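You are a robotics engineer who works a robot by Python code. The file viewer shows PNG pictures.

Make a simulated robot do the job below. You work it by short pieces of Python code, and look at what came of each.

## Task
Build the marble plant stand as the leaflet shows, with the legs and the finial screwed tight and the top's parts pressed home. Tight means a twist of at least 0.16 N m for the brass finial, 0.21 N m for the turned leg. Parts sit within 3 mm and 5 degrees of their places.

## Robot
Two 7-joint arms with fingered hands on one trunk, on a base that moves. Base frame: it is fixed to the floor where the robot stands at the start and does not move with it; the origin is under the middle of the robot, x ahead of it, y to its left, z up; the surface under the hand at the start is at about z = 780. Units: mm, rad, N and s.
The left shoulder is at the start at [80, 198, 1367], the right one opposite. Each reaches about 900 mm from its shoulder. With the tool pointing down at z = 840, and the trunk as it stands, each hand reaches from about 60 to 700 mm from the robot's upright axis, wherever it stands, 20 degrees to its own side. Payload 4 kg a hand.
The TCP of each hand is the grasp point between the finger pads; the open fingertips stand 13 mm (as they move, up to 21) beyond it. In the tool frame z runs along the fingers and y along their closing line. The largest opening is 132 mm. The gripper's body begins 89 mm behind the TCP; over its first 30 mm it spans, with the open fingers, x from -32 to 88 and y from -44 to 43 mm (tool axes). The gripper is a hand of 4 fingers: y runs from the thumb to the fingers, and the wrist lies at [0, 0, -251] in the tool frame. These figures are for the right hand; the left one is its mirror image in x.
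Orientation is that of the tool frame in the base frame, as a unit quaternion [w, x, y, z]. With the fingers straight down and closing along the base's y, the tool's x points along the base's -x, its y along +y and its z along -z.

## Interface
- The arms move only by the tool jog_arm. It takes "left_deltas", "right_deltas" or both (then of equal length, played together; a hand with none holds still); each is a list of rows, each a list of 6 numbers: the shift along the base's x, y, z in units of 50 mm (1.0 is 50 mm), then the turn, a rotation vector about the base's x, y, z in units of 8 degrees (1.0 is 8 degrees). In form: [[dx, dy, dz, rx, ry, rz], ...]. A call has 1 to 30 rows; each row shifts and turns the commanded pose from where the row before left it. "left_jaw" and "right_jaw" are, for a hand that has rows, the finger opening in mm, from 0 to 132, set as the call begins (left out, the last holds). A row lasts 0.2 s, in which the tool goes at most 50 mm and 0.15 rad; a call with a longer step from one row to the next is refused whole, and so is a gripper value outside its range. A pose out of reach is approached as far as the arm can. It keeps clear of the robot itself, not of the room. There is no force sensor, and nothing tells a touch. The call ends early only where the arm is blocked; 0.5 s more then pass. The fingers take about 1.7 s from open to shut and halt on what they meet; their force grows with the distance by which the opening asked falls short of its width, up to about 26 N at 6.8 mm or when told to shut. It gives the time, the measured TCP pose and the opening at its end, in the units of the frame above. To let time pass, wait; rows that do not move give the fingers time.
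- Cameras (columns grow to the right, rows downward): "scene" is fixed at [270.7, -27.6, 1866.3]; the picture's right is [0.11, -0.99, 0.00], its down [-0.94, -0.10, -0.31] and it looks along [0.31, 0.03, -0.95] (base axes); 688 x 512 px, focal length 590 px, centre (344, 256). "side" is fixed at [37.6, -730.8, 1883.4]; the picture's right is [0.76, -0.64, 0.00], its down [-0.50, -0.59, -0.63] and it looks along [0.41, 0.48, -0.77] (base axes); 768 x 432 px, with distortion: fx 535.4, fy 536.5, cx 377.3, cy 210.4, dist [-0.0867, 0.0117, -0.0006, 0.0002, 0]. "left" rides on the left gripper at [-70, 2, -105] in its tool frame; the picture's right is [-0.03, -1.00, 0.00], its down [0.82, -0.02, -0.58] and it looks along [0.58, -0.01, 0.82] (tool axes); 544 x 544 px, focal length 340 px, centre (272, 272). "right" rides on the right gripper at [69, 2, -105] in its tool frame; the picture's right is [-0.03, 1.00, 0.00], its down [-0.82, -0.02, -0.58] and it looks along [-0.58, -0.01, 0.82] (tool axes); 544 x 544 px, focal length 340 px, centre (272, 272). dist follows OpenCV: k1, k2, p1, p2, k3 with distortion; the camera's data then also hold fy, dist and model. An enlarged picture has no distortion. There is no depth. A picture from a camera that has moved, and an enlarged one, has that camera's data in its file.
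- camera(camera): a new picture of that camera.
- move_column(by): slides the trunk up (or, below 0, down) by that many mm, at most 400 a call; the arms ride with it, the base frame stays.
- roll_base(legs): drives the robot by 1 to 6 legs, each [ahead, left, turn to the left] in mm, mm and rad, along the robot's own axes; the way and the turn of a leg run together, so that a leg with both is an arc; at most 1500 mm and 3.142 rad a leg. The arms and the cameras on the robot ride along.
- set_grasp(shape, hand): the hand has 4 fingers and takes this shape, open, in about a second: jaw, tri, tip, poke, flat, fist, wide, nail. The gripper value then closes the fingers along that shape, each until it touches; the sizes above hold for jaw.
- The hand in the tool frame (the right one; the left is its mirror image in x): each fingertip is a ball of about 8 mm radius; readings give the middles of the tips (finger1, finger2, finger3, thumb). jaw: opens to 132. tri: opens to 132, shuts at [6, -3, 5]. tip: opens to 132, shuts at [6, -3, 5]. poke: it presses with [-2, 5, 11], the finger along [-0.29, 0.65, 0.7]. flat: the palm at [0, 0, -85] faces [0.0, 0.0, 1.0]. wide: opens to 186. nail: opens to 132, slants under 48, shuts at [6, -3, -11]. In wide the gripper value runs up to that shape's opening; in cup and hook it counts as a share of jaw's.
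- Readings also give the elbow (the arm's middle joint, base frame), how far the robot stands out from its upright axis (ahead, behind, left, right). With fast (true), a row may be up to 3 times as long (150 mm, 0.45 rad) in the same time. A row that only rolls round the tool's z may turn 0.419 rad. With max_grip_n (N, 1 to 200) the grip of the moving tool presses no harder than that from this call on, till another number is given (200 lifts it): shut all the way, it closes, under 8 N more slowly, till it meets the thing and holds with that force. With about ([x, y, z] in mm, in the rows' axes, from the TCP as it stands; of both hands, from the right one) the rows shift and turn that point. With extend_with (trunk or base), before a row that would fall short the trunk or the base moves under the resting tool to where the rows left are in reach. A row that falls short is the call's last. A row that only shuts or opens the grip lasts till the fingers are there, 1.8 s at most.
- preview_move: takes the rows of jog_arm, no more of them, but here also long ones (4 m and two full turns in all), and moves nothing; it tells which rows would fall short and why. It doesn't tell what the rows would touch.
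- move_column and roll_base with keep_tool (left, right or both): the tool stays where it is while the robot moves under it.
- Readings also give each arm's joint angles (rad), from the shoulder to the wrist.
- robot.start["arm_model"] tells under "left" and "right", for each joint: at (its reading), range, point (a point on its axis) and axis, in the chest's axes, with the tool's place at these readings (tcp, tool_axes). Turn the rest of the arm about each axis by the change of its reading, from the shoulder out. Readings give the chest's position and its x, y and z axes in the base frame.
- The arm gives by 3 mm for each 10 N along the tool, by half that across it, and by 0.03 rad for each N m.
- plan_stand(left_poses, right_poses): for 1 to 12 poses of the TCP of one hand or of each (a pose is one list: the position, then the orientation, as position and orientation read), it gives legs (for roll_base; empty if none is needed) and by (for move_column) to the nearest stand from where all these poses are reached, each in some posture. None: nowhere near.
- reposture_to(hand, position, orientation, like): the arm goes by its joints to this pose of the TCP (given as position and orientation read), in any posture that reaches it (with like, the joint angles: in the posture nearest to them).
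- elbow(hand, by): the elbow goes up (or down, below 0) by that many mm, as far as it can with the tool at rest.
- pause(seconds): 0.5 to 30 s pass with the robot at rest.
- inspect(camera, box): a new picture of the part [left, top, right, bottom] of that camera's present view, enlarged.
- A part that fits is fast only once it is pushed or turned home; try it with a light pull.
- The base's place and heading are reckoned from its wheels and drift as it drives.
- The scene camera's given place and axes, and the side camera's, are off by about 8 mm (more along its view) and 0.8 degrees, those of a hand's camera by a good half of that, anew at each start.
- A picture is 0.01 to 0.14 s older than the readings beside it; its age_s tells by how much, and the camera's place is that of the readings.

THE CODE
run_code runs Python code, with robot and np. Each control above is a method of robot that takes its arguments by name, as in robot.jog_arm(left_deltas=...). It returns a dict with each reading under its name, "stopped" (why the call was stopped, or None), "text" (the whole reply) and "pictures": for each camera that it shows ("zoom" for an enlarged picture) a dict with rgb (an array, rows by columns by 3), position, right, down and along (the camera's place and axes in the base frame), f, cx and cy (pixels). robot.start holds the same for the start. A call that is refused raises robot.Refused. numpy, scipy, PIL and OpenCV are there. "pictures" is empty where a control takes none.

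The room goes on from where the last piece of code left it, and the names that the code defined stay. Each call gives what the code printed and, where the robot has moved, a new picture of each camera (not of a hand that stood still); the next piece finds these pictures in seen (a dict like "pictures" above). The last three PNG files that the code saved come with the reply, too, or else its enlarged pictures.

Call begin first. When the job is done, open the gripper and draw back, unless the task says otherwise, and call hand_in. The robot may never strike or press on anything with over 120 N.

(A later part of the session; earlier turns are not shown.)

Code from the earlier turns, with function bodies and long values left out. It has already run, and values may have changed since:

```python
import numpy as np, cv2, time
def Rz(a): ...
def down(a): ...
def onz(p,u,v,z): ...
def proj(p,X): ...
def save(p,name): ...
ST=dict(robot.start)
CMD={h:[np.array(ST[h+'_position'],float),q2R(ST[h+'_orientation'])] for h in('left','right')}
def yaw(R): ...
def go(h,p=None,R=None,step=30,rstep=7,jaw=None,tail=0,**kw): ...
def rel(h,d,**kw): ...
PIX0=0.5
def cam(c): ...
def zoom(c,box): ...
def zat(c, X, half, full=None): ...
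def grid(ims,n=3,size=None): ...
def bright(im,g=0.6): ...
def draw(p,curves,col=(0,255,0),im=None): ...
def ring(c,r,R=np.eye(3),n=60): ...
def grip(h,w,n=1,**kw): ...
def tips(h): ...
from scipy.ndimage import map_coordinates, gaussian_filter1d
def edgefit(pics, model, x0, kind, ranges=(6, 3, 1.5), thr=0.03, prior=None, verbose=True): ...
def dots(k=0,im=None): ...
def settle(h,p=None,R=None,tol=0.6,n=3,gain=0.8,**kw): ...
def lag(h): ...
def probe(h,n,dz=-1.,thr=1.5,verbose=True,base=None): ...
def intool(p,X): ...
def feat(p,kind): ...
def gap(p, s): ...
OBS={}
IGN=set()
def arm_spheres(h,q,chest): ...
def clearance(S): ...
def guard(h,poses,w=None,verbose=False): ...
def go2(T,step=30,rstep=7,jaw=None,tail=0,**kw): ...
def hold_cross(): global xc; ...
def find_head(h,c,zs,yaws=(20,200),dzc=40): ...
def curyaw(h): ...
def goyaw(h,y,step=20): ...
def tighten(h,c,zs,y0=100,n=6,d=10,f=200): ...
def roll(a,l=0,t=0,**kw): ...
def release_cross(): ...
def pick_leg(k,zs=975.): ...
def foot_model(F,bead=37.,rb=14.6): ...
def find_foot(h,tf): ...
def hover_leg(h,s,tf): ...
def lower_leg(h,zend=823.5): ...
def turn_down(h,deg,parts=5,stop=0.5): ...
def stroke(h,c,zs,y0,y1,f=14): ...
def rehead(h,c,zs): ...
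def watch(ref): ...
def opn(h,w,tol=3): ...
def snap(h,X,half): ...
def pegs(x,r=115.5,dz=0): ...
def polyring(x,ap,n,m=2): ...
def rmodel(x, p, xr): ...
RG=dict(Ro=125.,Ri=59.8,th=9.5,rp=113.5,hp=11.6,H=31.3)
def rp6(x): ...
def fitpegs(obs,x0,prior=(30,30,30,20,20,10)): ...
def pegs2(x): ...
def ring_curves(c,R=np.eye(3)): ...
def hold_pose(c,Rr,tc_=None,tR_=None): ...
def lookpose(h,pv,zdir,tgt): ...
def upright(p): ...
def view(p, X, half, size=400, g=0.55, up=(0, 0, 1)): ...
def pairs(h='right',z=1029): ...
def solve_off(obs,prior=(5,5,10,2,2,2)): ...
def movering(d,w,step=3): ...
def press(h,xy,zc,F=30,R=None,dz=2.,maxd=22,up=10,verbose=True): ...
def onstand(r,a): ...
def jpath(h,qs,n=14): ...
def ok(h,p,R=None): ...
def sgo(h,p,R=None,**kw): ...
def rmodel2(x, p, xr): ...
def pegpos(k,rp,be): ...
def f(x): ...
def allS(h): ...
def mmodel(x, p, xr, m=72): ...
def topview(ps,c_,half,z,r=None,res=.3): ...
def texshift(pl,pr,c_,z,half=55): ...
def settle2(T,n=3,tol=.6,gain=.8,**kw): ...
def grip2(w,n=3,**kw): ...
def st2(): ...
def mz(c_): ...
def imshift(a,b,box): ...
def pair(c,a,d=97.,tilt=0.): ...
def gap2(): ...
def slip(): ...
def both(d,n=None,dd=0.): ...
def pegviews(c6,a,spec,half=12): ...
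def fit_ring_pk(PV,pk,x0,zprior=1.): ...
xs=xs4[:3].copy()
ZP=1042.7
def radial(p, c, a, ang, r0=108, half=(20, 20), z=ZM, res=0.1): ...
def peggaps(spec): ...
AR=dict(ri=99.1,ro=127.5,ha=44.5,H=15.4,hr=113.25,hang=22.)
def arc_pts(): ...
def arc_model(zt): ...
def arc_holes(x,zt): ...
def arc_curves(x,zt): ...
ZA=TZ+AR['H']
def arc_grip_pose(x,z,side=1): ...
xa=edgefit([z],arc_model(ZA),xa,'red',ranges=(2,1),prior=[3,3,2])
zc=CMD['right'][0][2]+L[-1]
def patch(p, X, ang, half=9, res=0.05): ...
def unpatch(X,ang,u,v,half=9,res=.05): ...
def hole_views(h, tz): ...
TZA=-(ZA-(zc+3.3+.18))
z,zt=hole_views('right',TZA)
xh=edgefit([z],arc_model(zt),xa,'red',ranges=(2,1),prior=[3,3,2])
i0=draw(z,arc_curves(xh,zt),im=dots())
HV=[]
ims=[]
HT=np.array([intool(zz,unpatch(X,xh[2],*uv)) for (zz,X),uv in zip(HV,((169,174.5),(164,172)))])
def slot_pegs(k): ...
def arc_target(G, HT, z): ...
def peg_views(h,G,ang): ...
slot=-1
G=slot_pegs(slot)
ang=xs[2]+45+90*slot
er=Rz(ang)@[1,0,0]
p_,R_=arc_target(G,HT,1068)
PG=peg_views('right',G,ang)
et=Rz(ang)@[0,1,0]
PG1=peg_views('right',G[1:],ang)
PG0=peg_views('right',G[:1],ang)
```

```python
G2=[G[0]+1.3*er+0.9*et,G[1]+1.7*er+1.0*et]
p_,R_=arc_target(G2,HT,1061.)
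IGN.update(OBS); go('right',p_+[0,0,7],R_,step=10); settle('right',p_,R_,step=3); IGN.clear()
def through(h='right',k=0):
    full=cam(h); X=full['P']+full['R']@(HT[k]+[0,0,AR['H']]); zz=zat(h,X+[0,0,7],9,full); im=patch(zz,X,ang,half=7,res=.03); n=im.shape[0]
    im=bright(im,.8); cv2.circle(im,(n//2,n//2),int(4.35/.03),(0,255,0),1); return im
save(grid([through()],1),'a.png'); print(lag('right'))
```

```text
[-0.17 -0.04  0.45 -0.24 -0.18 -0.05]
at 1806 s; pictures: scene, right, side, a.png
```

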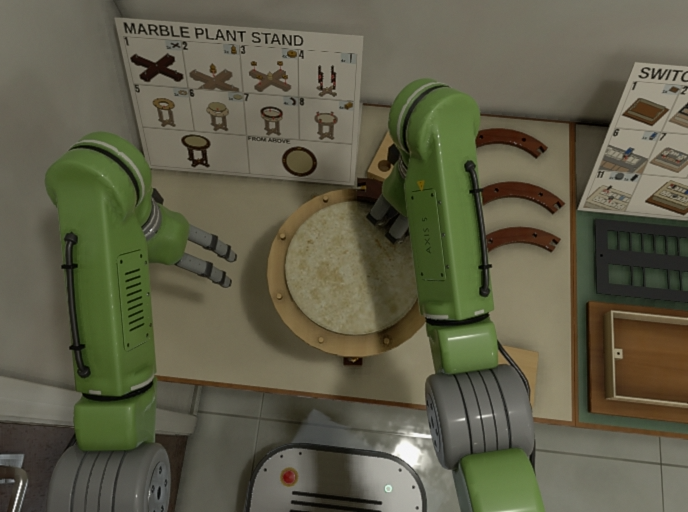

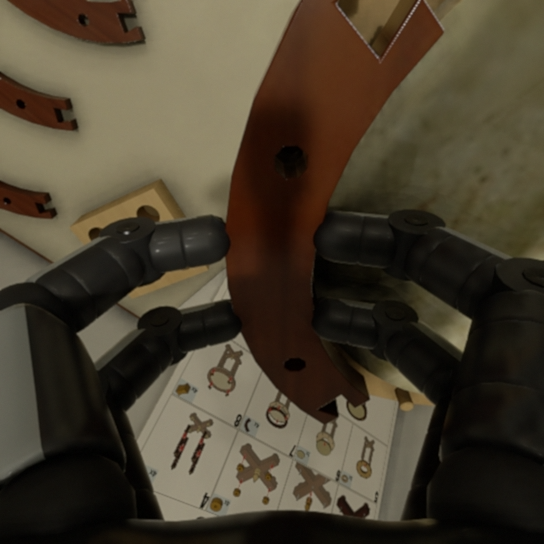

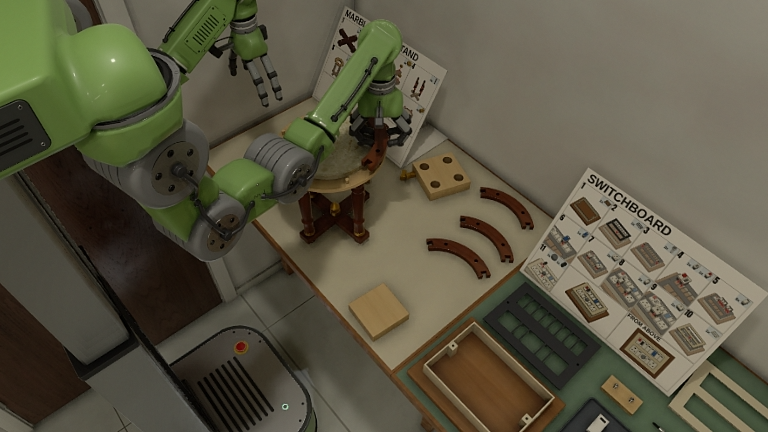

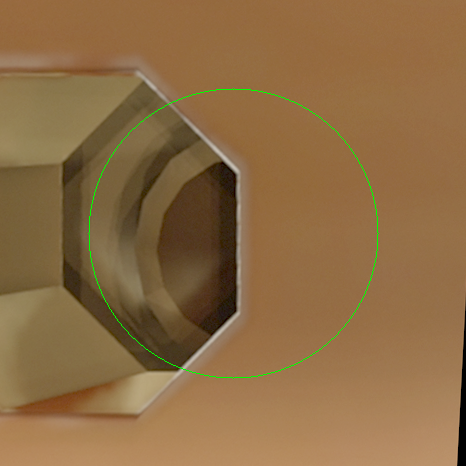

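```python
rel('right',-0.8*er-0.5*et+[0,0,-1.5]); ims=[through()]; print(lag('right'))
zr=zoom('right',[132,70,412,350])
L=[]
for i in range(3):
    rel('right',[0,0,-1]); L.append(lag('right')); ims.append(through())
print(np.array(L),CMD['right'][0],tips('right').ravel())
save(grid(ims,4,size=380),'a.png'); save(grid([bright(zr),bright(zoom('right',[132,70,412,350]))],2),'b.png')
```

```text
[-0.71 -0.54  1.31 -0.2  -0.26 -0.09]
[[-0.68 -0.62  1.53 -0.16 -0.21 -0.01]
 [-0.42 -0.35  1.55 -0.27 -0.26  0.03]
 [-0.88 -0.86  1.8  -0.22 -0.18 -0.03]] [ 604.04  -66.19 1056.5 ] [ 18.1  19.8 -11.9 -18.   21.3 -11.1 -18.6 -20.7 -10.6  17.4 -22.4 -11.7]
at 1808 s; pictures: scene, right, side, a.png, b.png
```

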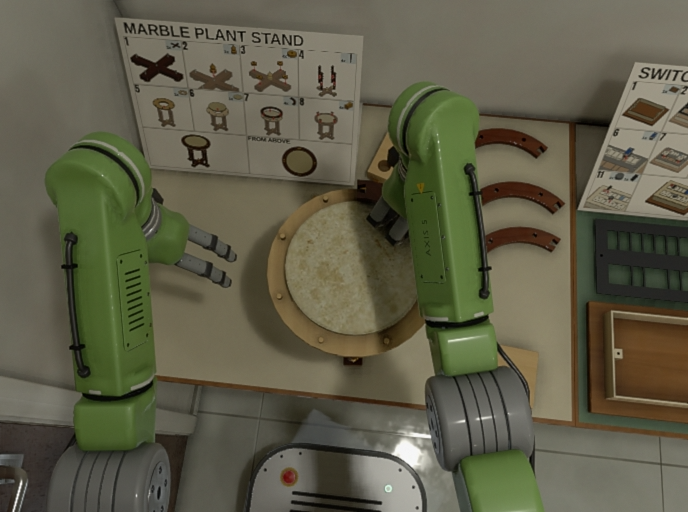

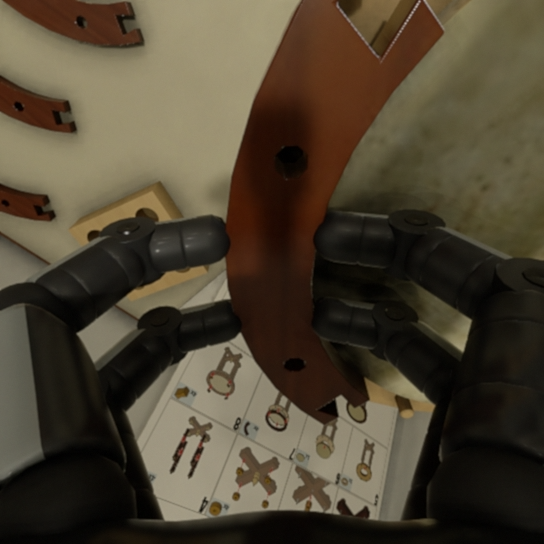

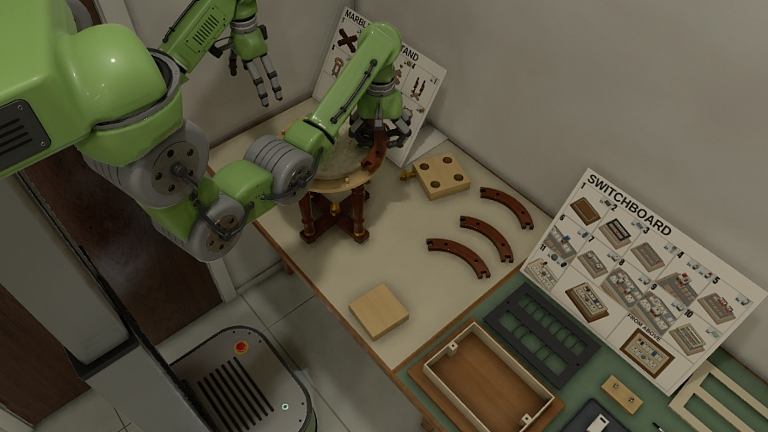

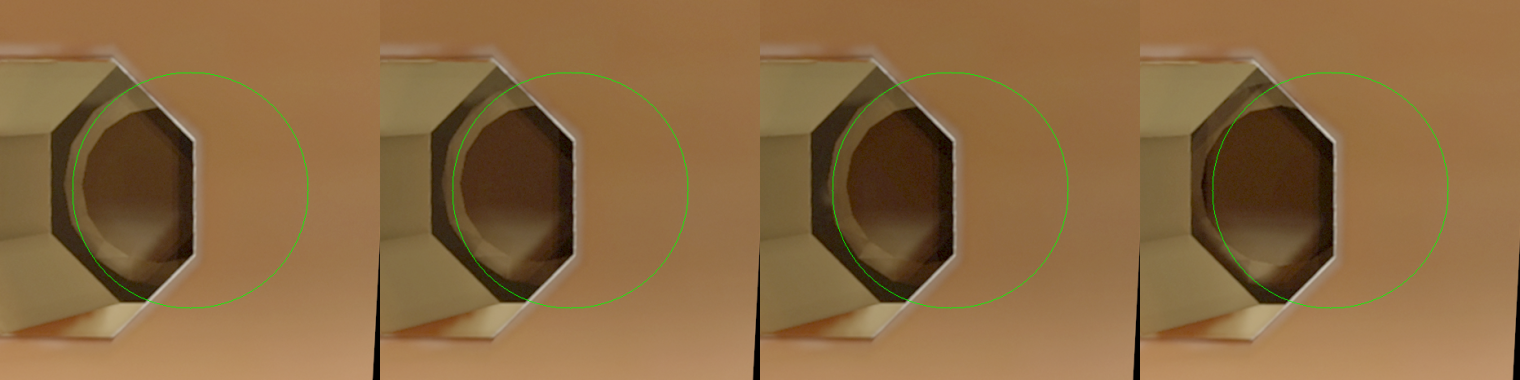

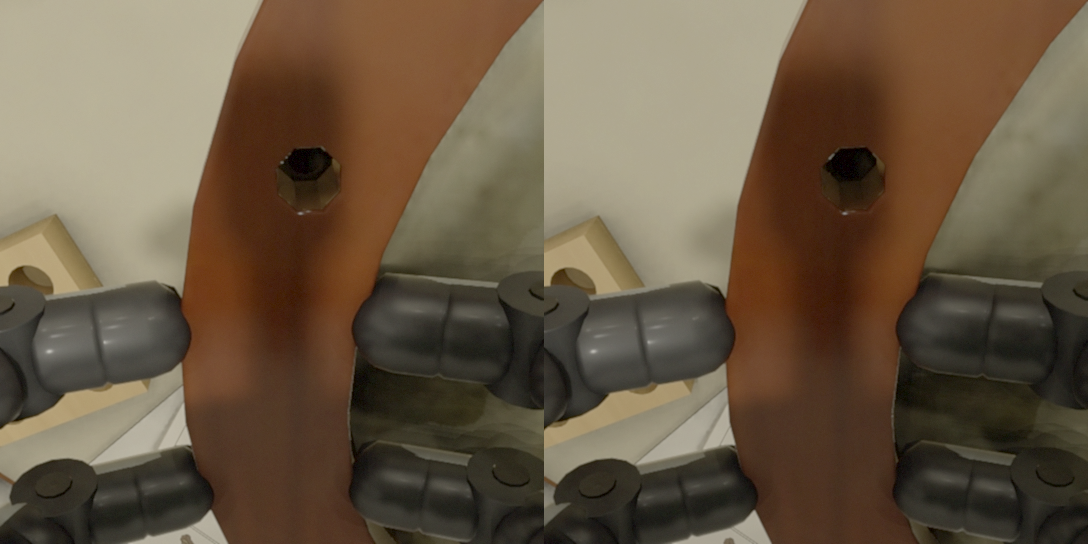

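```python
L=[]; ims=[]
for i in range(5):
    rel('right',[0,0,-1]); L.append(lag('right')); ims.append(through())
    if L[-1][2]>3.0: break
print(np.array(L),CMD['right'][0],tips('right').ravel())
save(grid(ims,5,size=300),'a.png'); save(grid([bright(zr),bright(zoom('right',[132,70,412,350]))],2),'b.png')
```

```text
[[-0.63 -0.39  1.52 -0.27 -0.18 -0.08]
 [-1.24 -0.17  1.25 -0.18 -0.18 -0.07]
 [-1.28 -0.05  2.36 -0.08 -0.26 -0.04]
 [-1.15 -0.17  2.89 -0.1  -0.25 -0.07]
 [ 0.81  0.48  1.65 -0.11 -0.25 -0.11]] [ 604.04  -66.19 1051.5 ] [ 18.1  19.8 -11.9 -18.   21.3 -11.1 -18.6 -20.7 -10.6  17.4 -22.4 -11.7]
at 1810 s; pictures: scene, right, side, a.png, b.png
```

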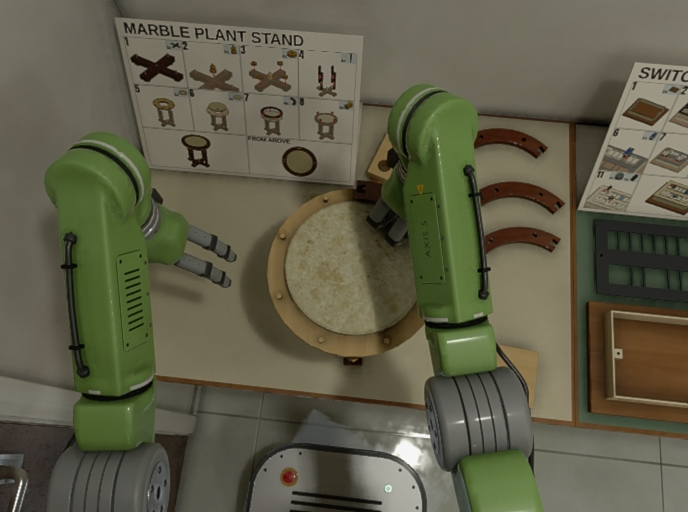

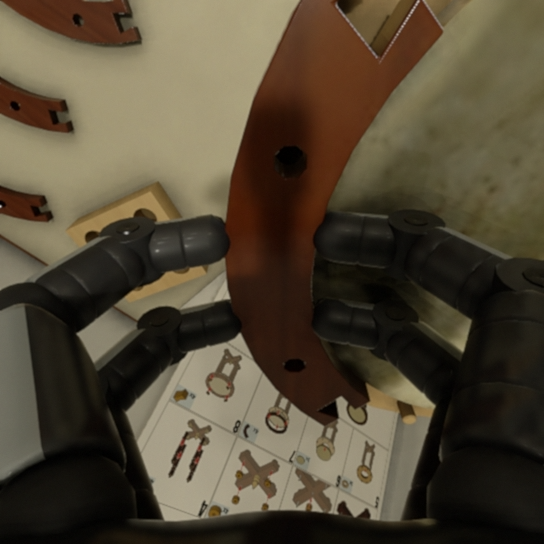

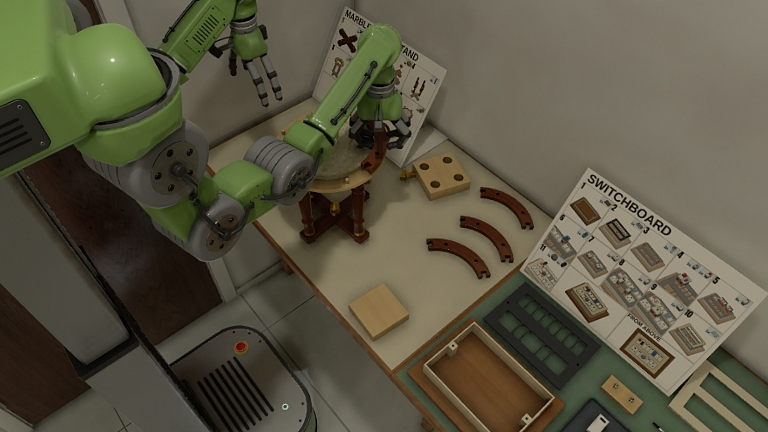

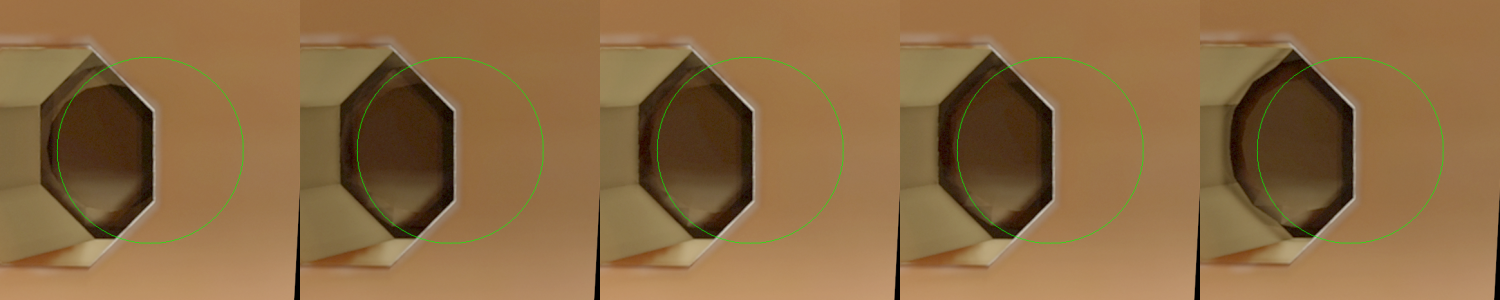

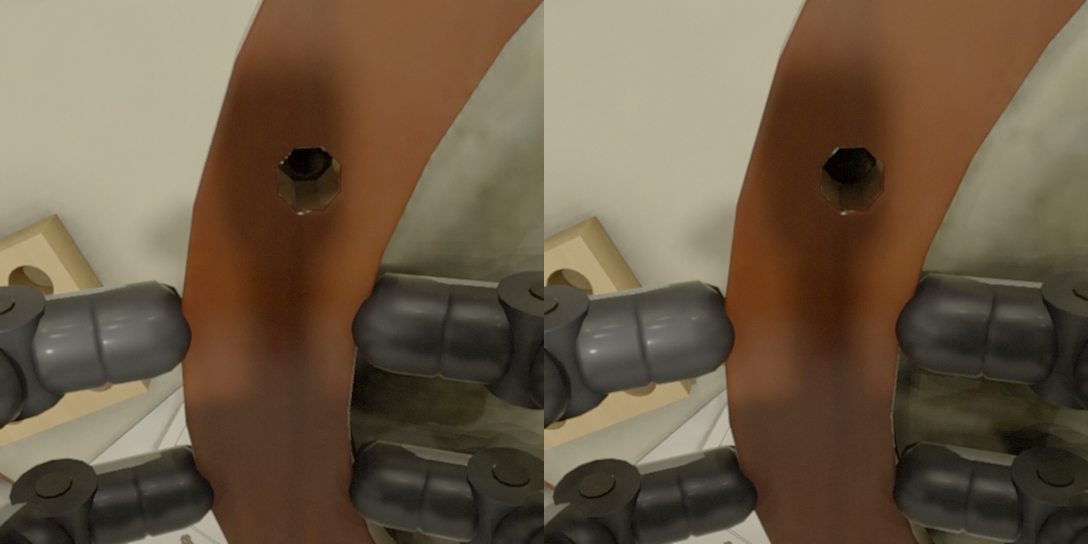

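```python
L=[]; ims=[]
for i in range(4):
    rel('right',[0,0,-1]); L.append(lag('right')); ims.append(through())
    if L[-1][2]>3.2: break
print(np.array(L),CMD['right'][0],tips('right').ravel())
save(grid(ims,5,size=300),'a.png'); save(bright(zat('side',p_+[0,0,-15],110)),'b.png')
```

```text
[[ 0.44  0.34  2.16 -0.11 -0.24 -0.1 ]
 [ 0.14  0.36  2.78  0.03 -0.25 -0.03]
 [ 0.22  0.22  3.67  0.1  -0.2  -0.02]] [ 604.04  -66.19 1048.5 ] [ 18.1  19.8 -11.9 -18.1  20.4 -12.1 -18.6 -20.7 -10.6  17.4 -22.4 -11.7]
at 1811 s; pictures: scene, side, a.png, b.png
```

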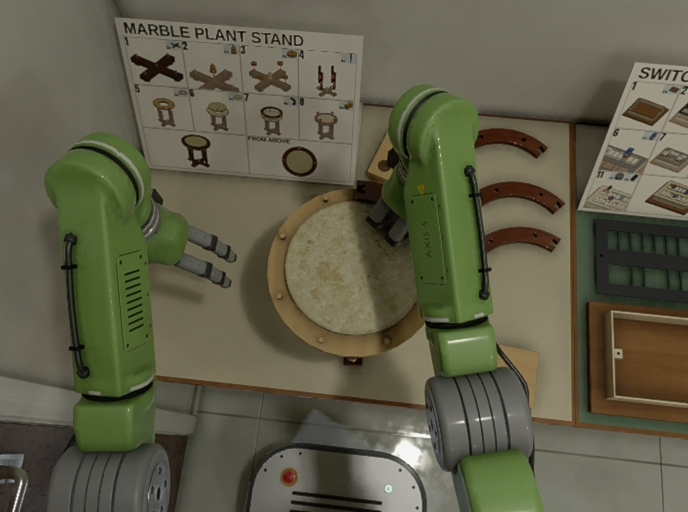

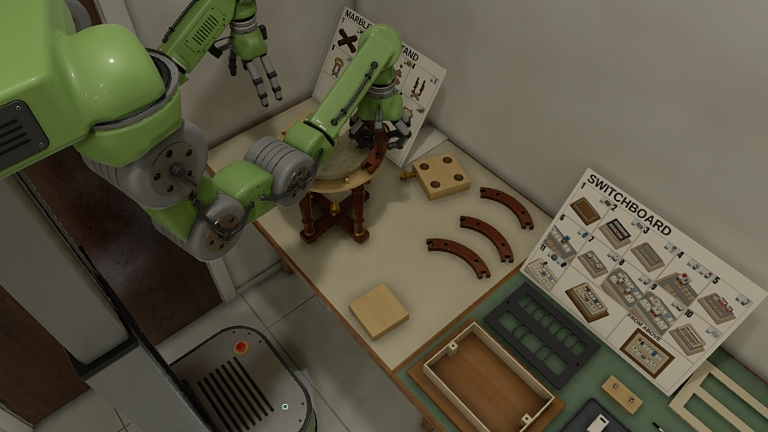

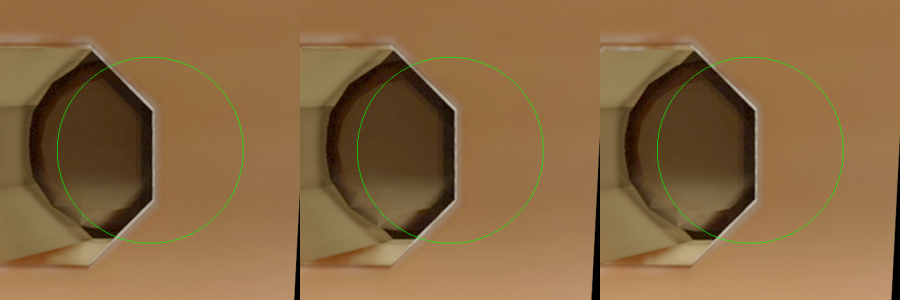

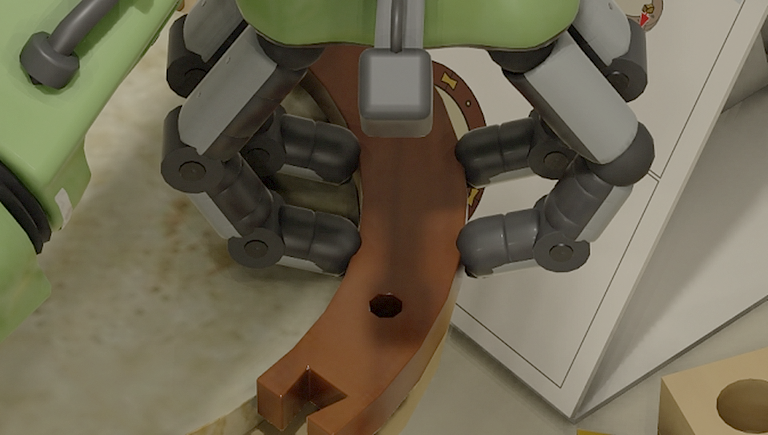

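```python
rel('right',[0,0,4]); print(lag('right'))
grip('right',44,n=3,max_grip_n=200); print(tips('right')[:,1])
i0=bright(cam('right'))
rel('right',[0,0,24],step=5)
z=zat('right',p_+[0,0,0],110)
save(grid([i0,bright(z)],2),'a.png'); save(bright(zat('side',p_+[0,0,-15],110)),'b.png')
```

```text
[ 0.87 -0.27  0.95  0.   -0.12 -0.1 ]
[ 32.2  32.4 -29.7 -29.6]
at 1815 s; pictures: scene, right, side, a.png, b.png
```

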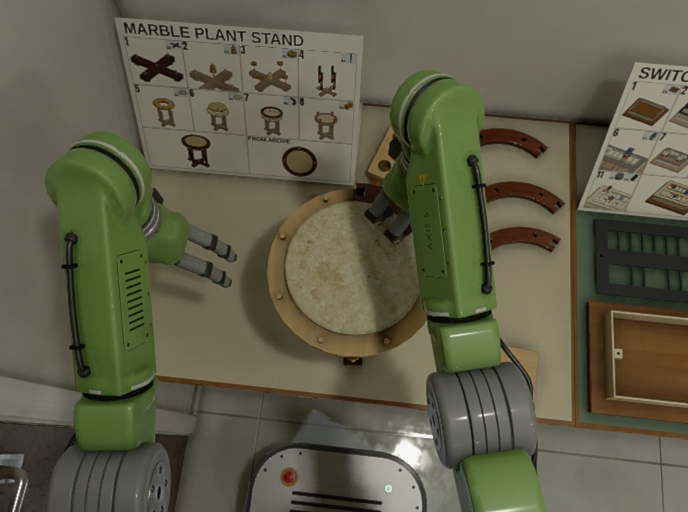

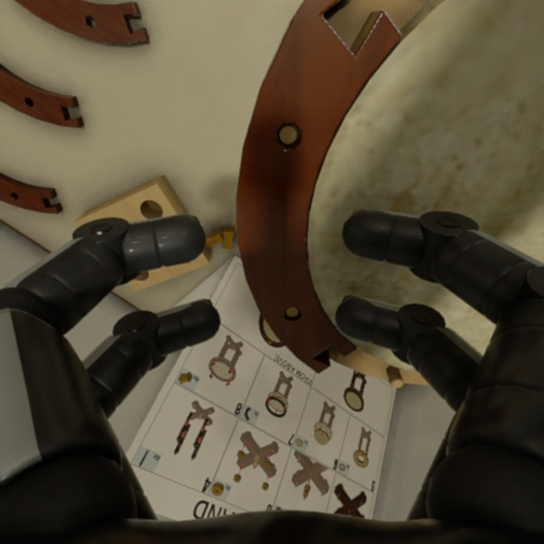

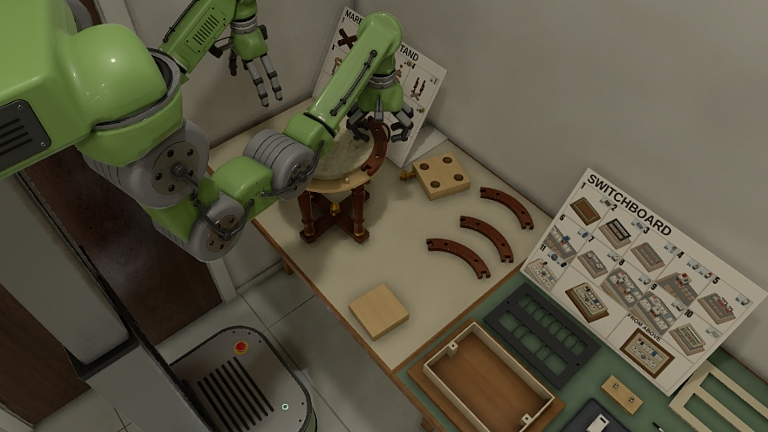

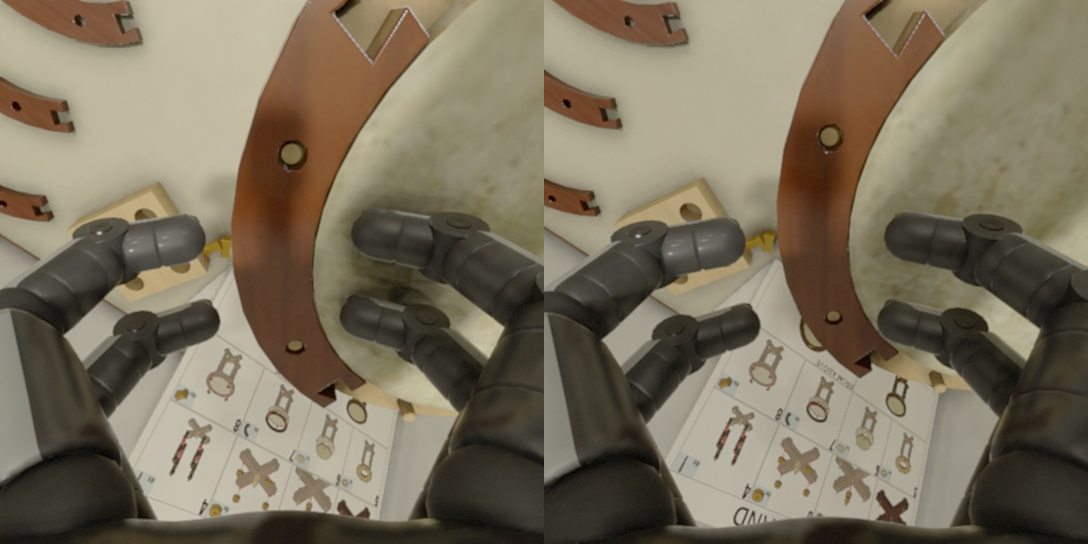

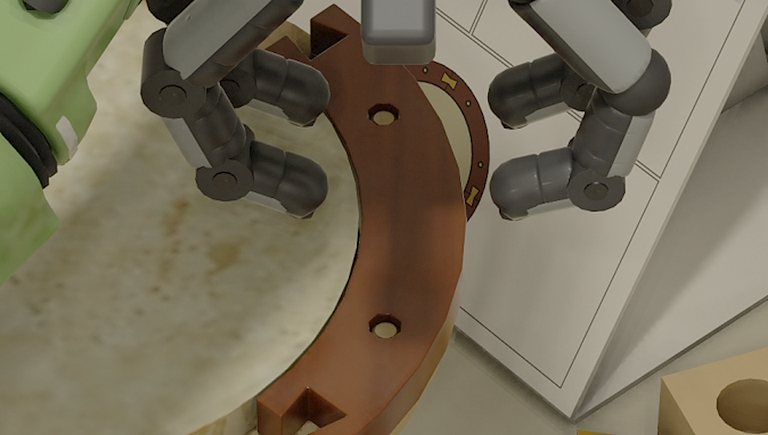

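```python
def holeviews(G,h='right'):
    full=cam(h); return [bright(view(zat(h,X+[0,0,3],14,full),X+[0,0,3],9,size=300,g=1)) for X in G]
i0=holeviews(G2)
grip('right',0,n=3,max_grip_n=200)
pm=np.r_[xs[:2],0]+111*er
L=press('right',pm[:2],1056.5,F=17,R=down(ang+90),dz=1.5,up=21)
grip('right',44,n=2); i1=holeviews(G2)
save(grid(i0+i1,4),'a.png')
```

```text
z [1060.3 1059.  1057.1 1055.6 1054.2 1053.5 1053.8 1053.5 1053.1] 
lag [0.3 0.5 0.1 0.1 0.2 1.  2.8 4.  5.1] end [ 1.22  0.31  5.12  0.14 -0.77  0.09] tips [  3.7 -12.1   4.1 -11.7  -5.1 -11.6  -5.7 -12.7]
at 1827 s; pictures: scene, right, side, a.png
```

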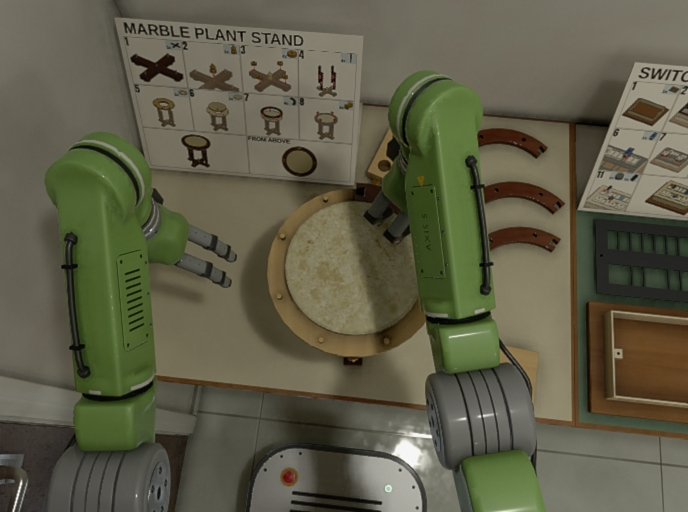

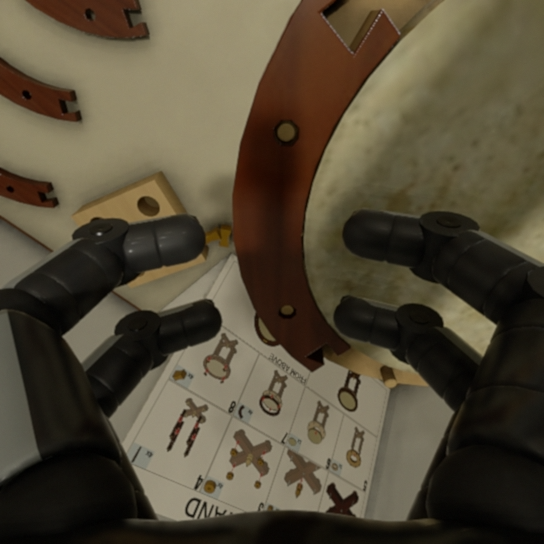

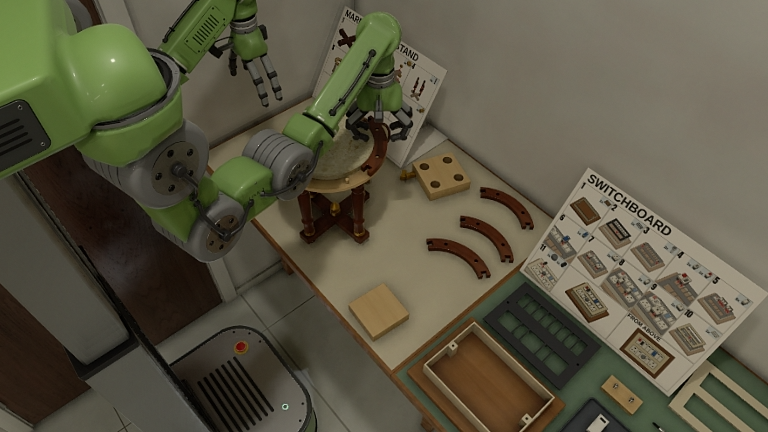

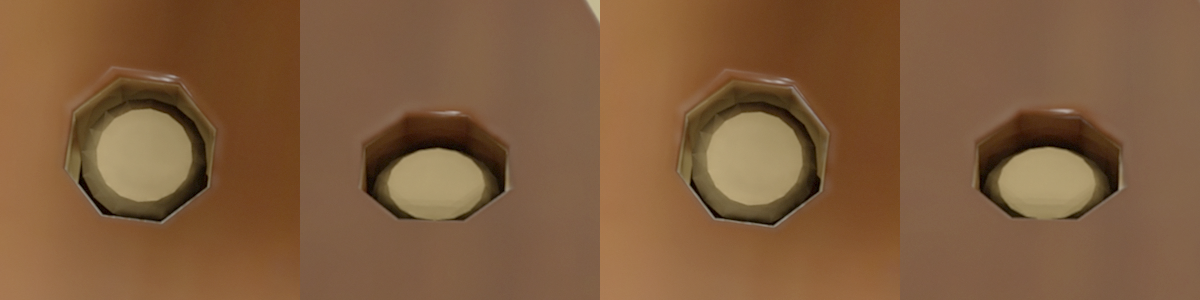

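```python
AR['H']=12.7; ZA=793.7
sc=cam('scene')
for nm,uv in(('a2',(515,235)),('a3',(519,190)),('a4',(503,136)),('a1',(505,285))): print(nm,onz(sc,*uv,792))
print('far edge',onz(sc,500,117,779))
def pick_arc(mid,ang0,side=1):
    xa=np.r_[np.array(mid)-(Rz(ang0)@[113,0,0])[:2],ang0]
    grip('right',42,n=1,max_grip_n=200)
    p_,R_=arc_grip_pose(xa,930,side); sgo('right',p_,None); goyaw('right',ang0+90*side); sgo('right',p_-[0,0,70]); settle('right',n=1)
    z=zat('right',np.r_[p_[:2],ZA],110); xa=edgefit([z],arc_model(ZA),xa,'red',ranges=(14,7,3,1),prior=[15,15,8]); i0=draw(z,arc_curves(xa,ZA),im=dots())
    return xa,i0
def grab_arc(xa,side=1):
    p_,R_=arc_grip_pose(xa,808,side); settle('right',p_,R_,step=12)
    z=zat('right',p_+[0,0,-10],75); xa=edgefit([z],arc_model(ZA),xa,'red',ranges=(3,1),prior=[3,3,2]); i0=draw(z,arc_curves(xa,ZA),im=dots())
    p_,R_=arc_grip_pose(xa,783,side); settle('right',p_,R_,step=6)
    b=lag('right')[2]; L=probe('right',10,dz=-1,thr=1.6,base=b); zc=CMD['right'][0][2]+L[-1]; print('contact TCP z',zc)
    settle('right',np.r_[p_[:2],zc+3.0],R_,step=2,n=2); print(lag('right'))
    for i in range(2): grip('right',0,n=6,max_grip_n=9)
    rel('right',[0,0,12],step=3); print(ST['right_width'],tips('right').ravel(),lag('right'))
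    z,zt=hole_views('right',-11.8); xh=edgefit([z],arc_model(zt),np.r_[xa,0],'red',ranges=(3,1.5,1),prior=[3,3,2,3]); zt+=xh[3]
    i1=draw(z,arc_curves(xh,zt),im=dots()); HT=np.array([intool(z,X) for X in arc_holes(xh,zt)]); print(HT)
    ims=[]
    for X in arc_holes(xh,zt):
        zz=zat('right',X,14); im=patch(zz,X,xh[2]); cv2.circle(im,(180,180),87,(0,255,0),1); ims.append(im)
    return HT,grid([i0,i1,grid(ims,1,size=272)],3)
sgo('right',[620,-200,1080],down(60)); sgo('right',[590,-280,1000],down(90))
roll(110)
```

```text
a2 [ 691.62 -296.25  792.  ]
a3 [ 786.69 -302.39  792.  ]
a4 [ 903.3  -268.51  792.  ]
a1 [ 590.41 -279.56  792.  ]
far edge [ 955.   -264.26  779.  ]
base [147.3, -0.7, 0.017] []
at 1832 s; pictures: scene, right, left, side
```

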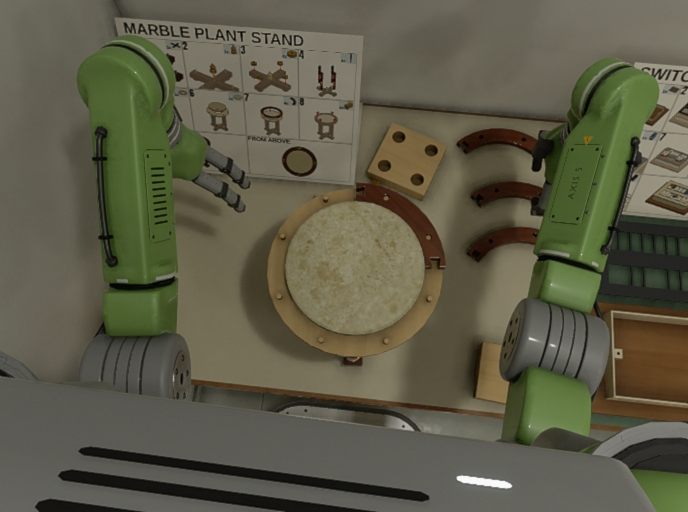

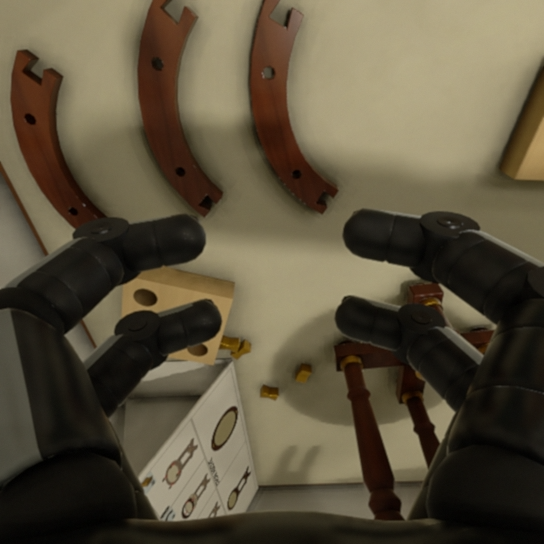

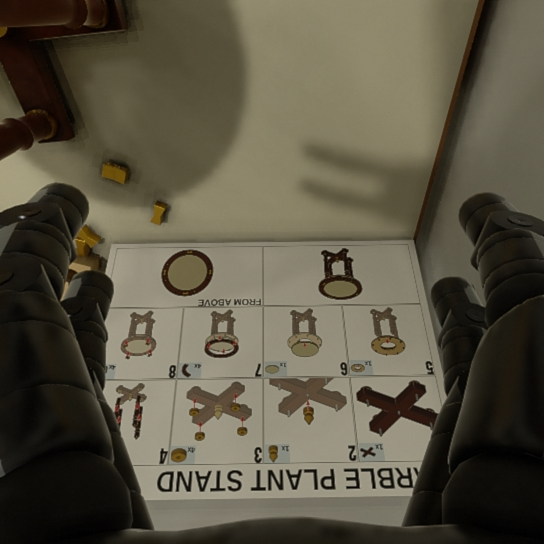

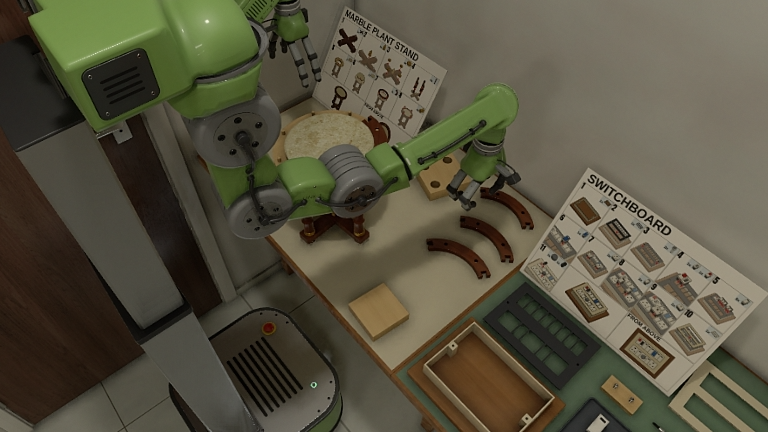

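```python
xa,i0=pick_arc([697,-289],6.); save(i0,'a.png')
```

```text
fit [ 588.18 -307.72   11.78] n [45] of 60 med 0.16 inl 0.94
at 1838 s; pictures: scene, right, side, a.png
```

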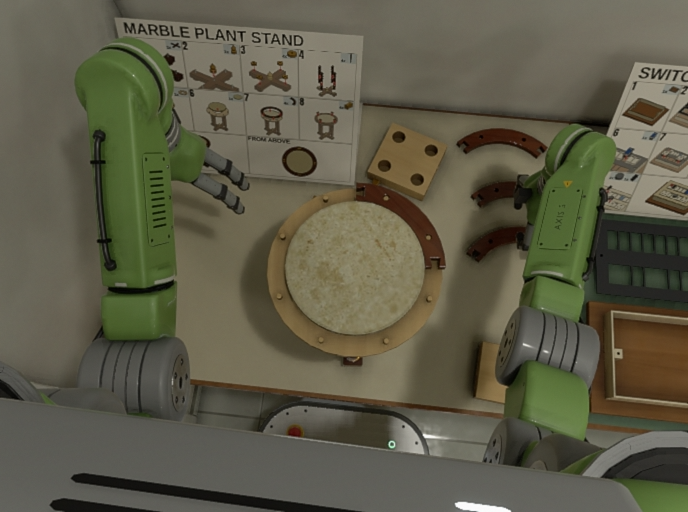

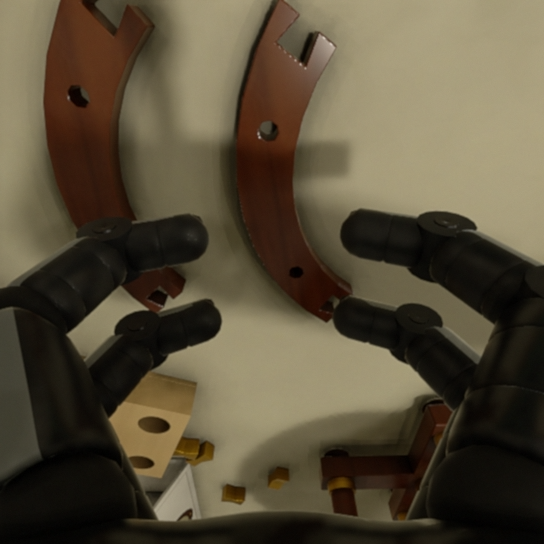

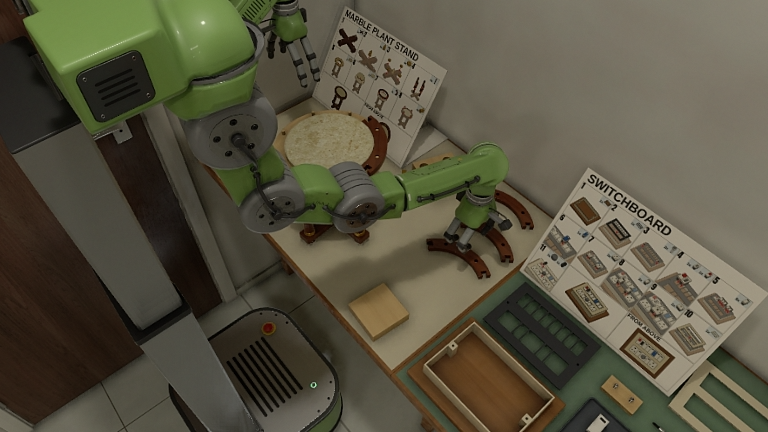

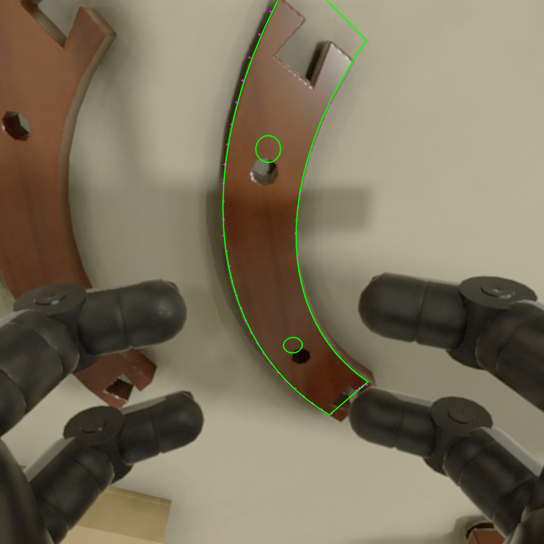

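```python
def arc_angle(p,x,zt,rng=12):
    Fr=feat(p,'red'); Fl=feat(p,'light'); best=[]
    def samp(F,P_): uv=proj(p,P_)-PIX0; return map_coordinates(F,[uv[:,1],uv[:,0]],order=1,mode='nearest')
    for da in np.arange(-rng,rng+.01,.2):
        s=0
        for X in arc_holes(x+[0,0,da],zt):
            a,b=np.vstack([ring(X,3.3,n=13),ring(X,2,n=9)]),ring(X,6.2,n=25)
            s+=np.mean(np.abs(samp(Fr,a)-np.median(samp(Fr,b)))*4+np.abs(samp(Fl,a)-np.median(samp(Fl,b))))-np.std(samp(Fr,b))*4-np.std(samp(Fl,b))
        best.append((s,da))
    return x+[0,0,max(best)[1]]
z=zat('right',np.r_[CMD['right'][0][:2],ZA],130); xa=arc_angle(z,xa,ZA); print(xa)
xa=edgefit([z],arc_model(ZA),xa,'red',ranges=(2,1),prior=[5,5,2]); save(draw(z,arc_curves(xa,ZA),im=dots()),'b.png')
HT,im=grab_arc(xa); save(im,'a.png')
```

```text
[ 588.18 -307.72   15.58]
fit [ 588.37 -308.16   15.35] n [48] of 59 med 0.20 inl 0.94
fit [ 588.22 -307.95   15.08] n [42] of 54 med 0.11 inl 0.98
probe cmd z 776.0 [-0.9 -0.3 -0.9 -0.7 -0.1  0.7  2. ]
contact TCP z 777.9595306493408
[-0.64 -0.18 -0.07  0.05  0.03 -0.23]
26.8 [ 18.4  20.8 -11.3 -18.2  21.5 -11.3 -18.4 -21.2 -11.   17.7 -21.9 -12.2] [-0.06  0.5   0.42  0.04 -0.02 -0.19]
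fit [ 589.05 -308.5    15.94    0.6 ] n [49] of 54 med 0.10 inl 0.96
[[ 42.22   5.17 -12.42]
 [-42.84   6.72 -12.38]]
at 1854 s; pictures: scene, right, side, b.png, a.png
```

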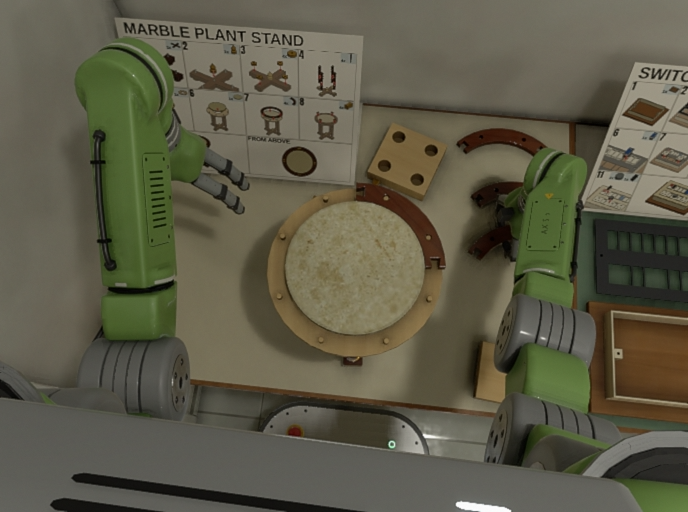

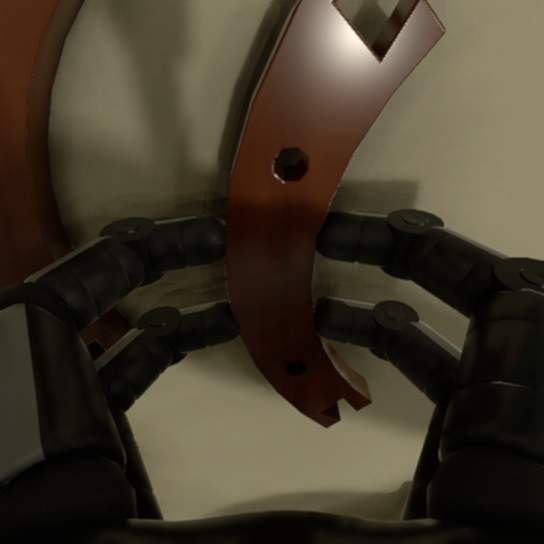

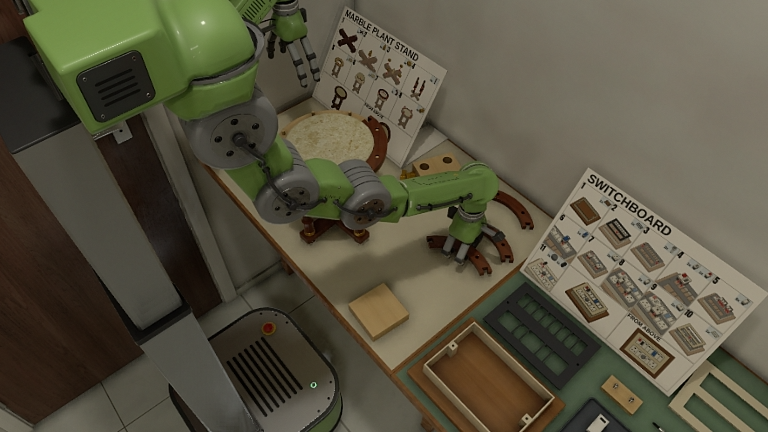

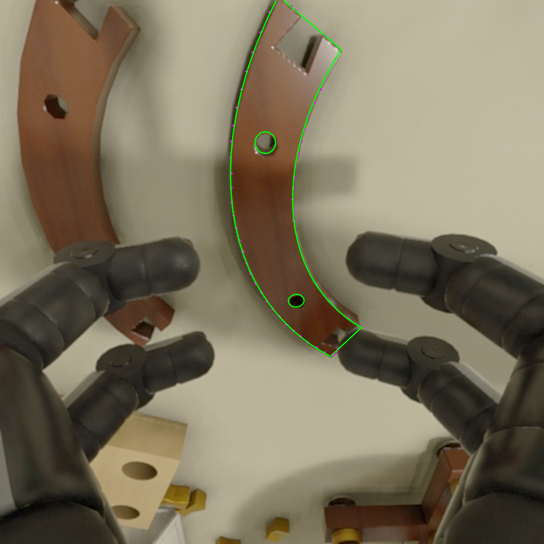

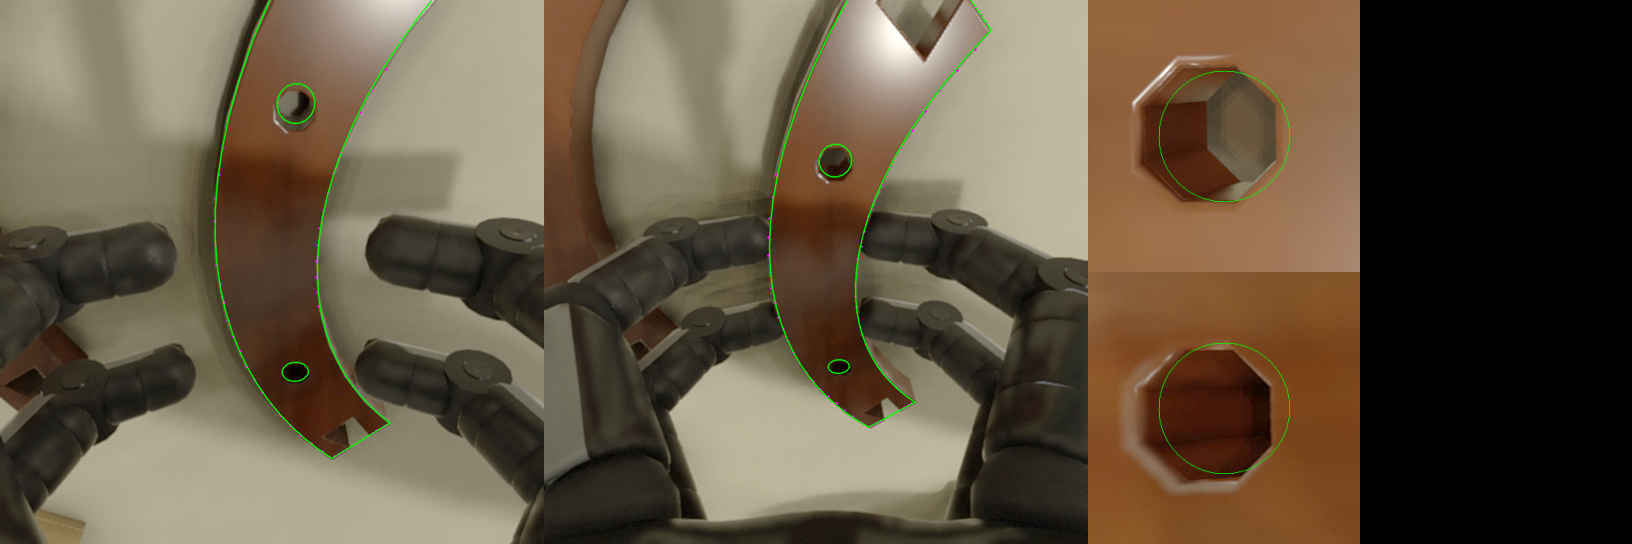

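```python
HT=HT+np.array([[-.96,-.2,0],[-1.2,.43,0]])
sgo('left',[560,320,1090],None,jaw=40)
def stations(slot,side=1,half=12):
    global G,ang,er,et,p_,R_,PG0,PG1
    G=slot_pegs(slot); ang=xs[2]+45+90*slot; er=Rz(ang)@[1,0,0]; et=Rz(ang)@[0,1,0]
    p_,R_=arc_target(G,HT,1069); n,f_=(0,1) if side==1 else (1,0)
    IGN.update(OBS)
    try:
        sgo('right',p_-26*er+85*et*side+[0,0,3],R_,step=20); settle('right',p_-26*er+85*et*side,R_,step=15,n=2); full=cam('right'); zf=zat('right',G[f_],20,full)
        settle('right',p_-26*er,R_,step=15); full=cam('right'); zn=zat('right',G[n],20,full)
    finally: IGN.clear()
    ims=[]
    for zz,X in((zn,G[n]),(zf,G[f_])):
        im=patch(zz,X,ang,half=half); c_=im.shape[0]//2; cv2.circle(im,(c_,c_),56,(0,255,0),1); ims.append(im)
    return grid(ims,2)
sgo('right',[697,-280,900]); sgo('right',[690,-240,1080]); print(ST['chest position'])
sgo('right',[620,0,1080],down(141),step=20)
save(stations(0),'a.png')
```

```text
[150.5, 0.2, 1432.3]
at 1870 s; pictures: scene, right, left, side, a.png
```

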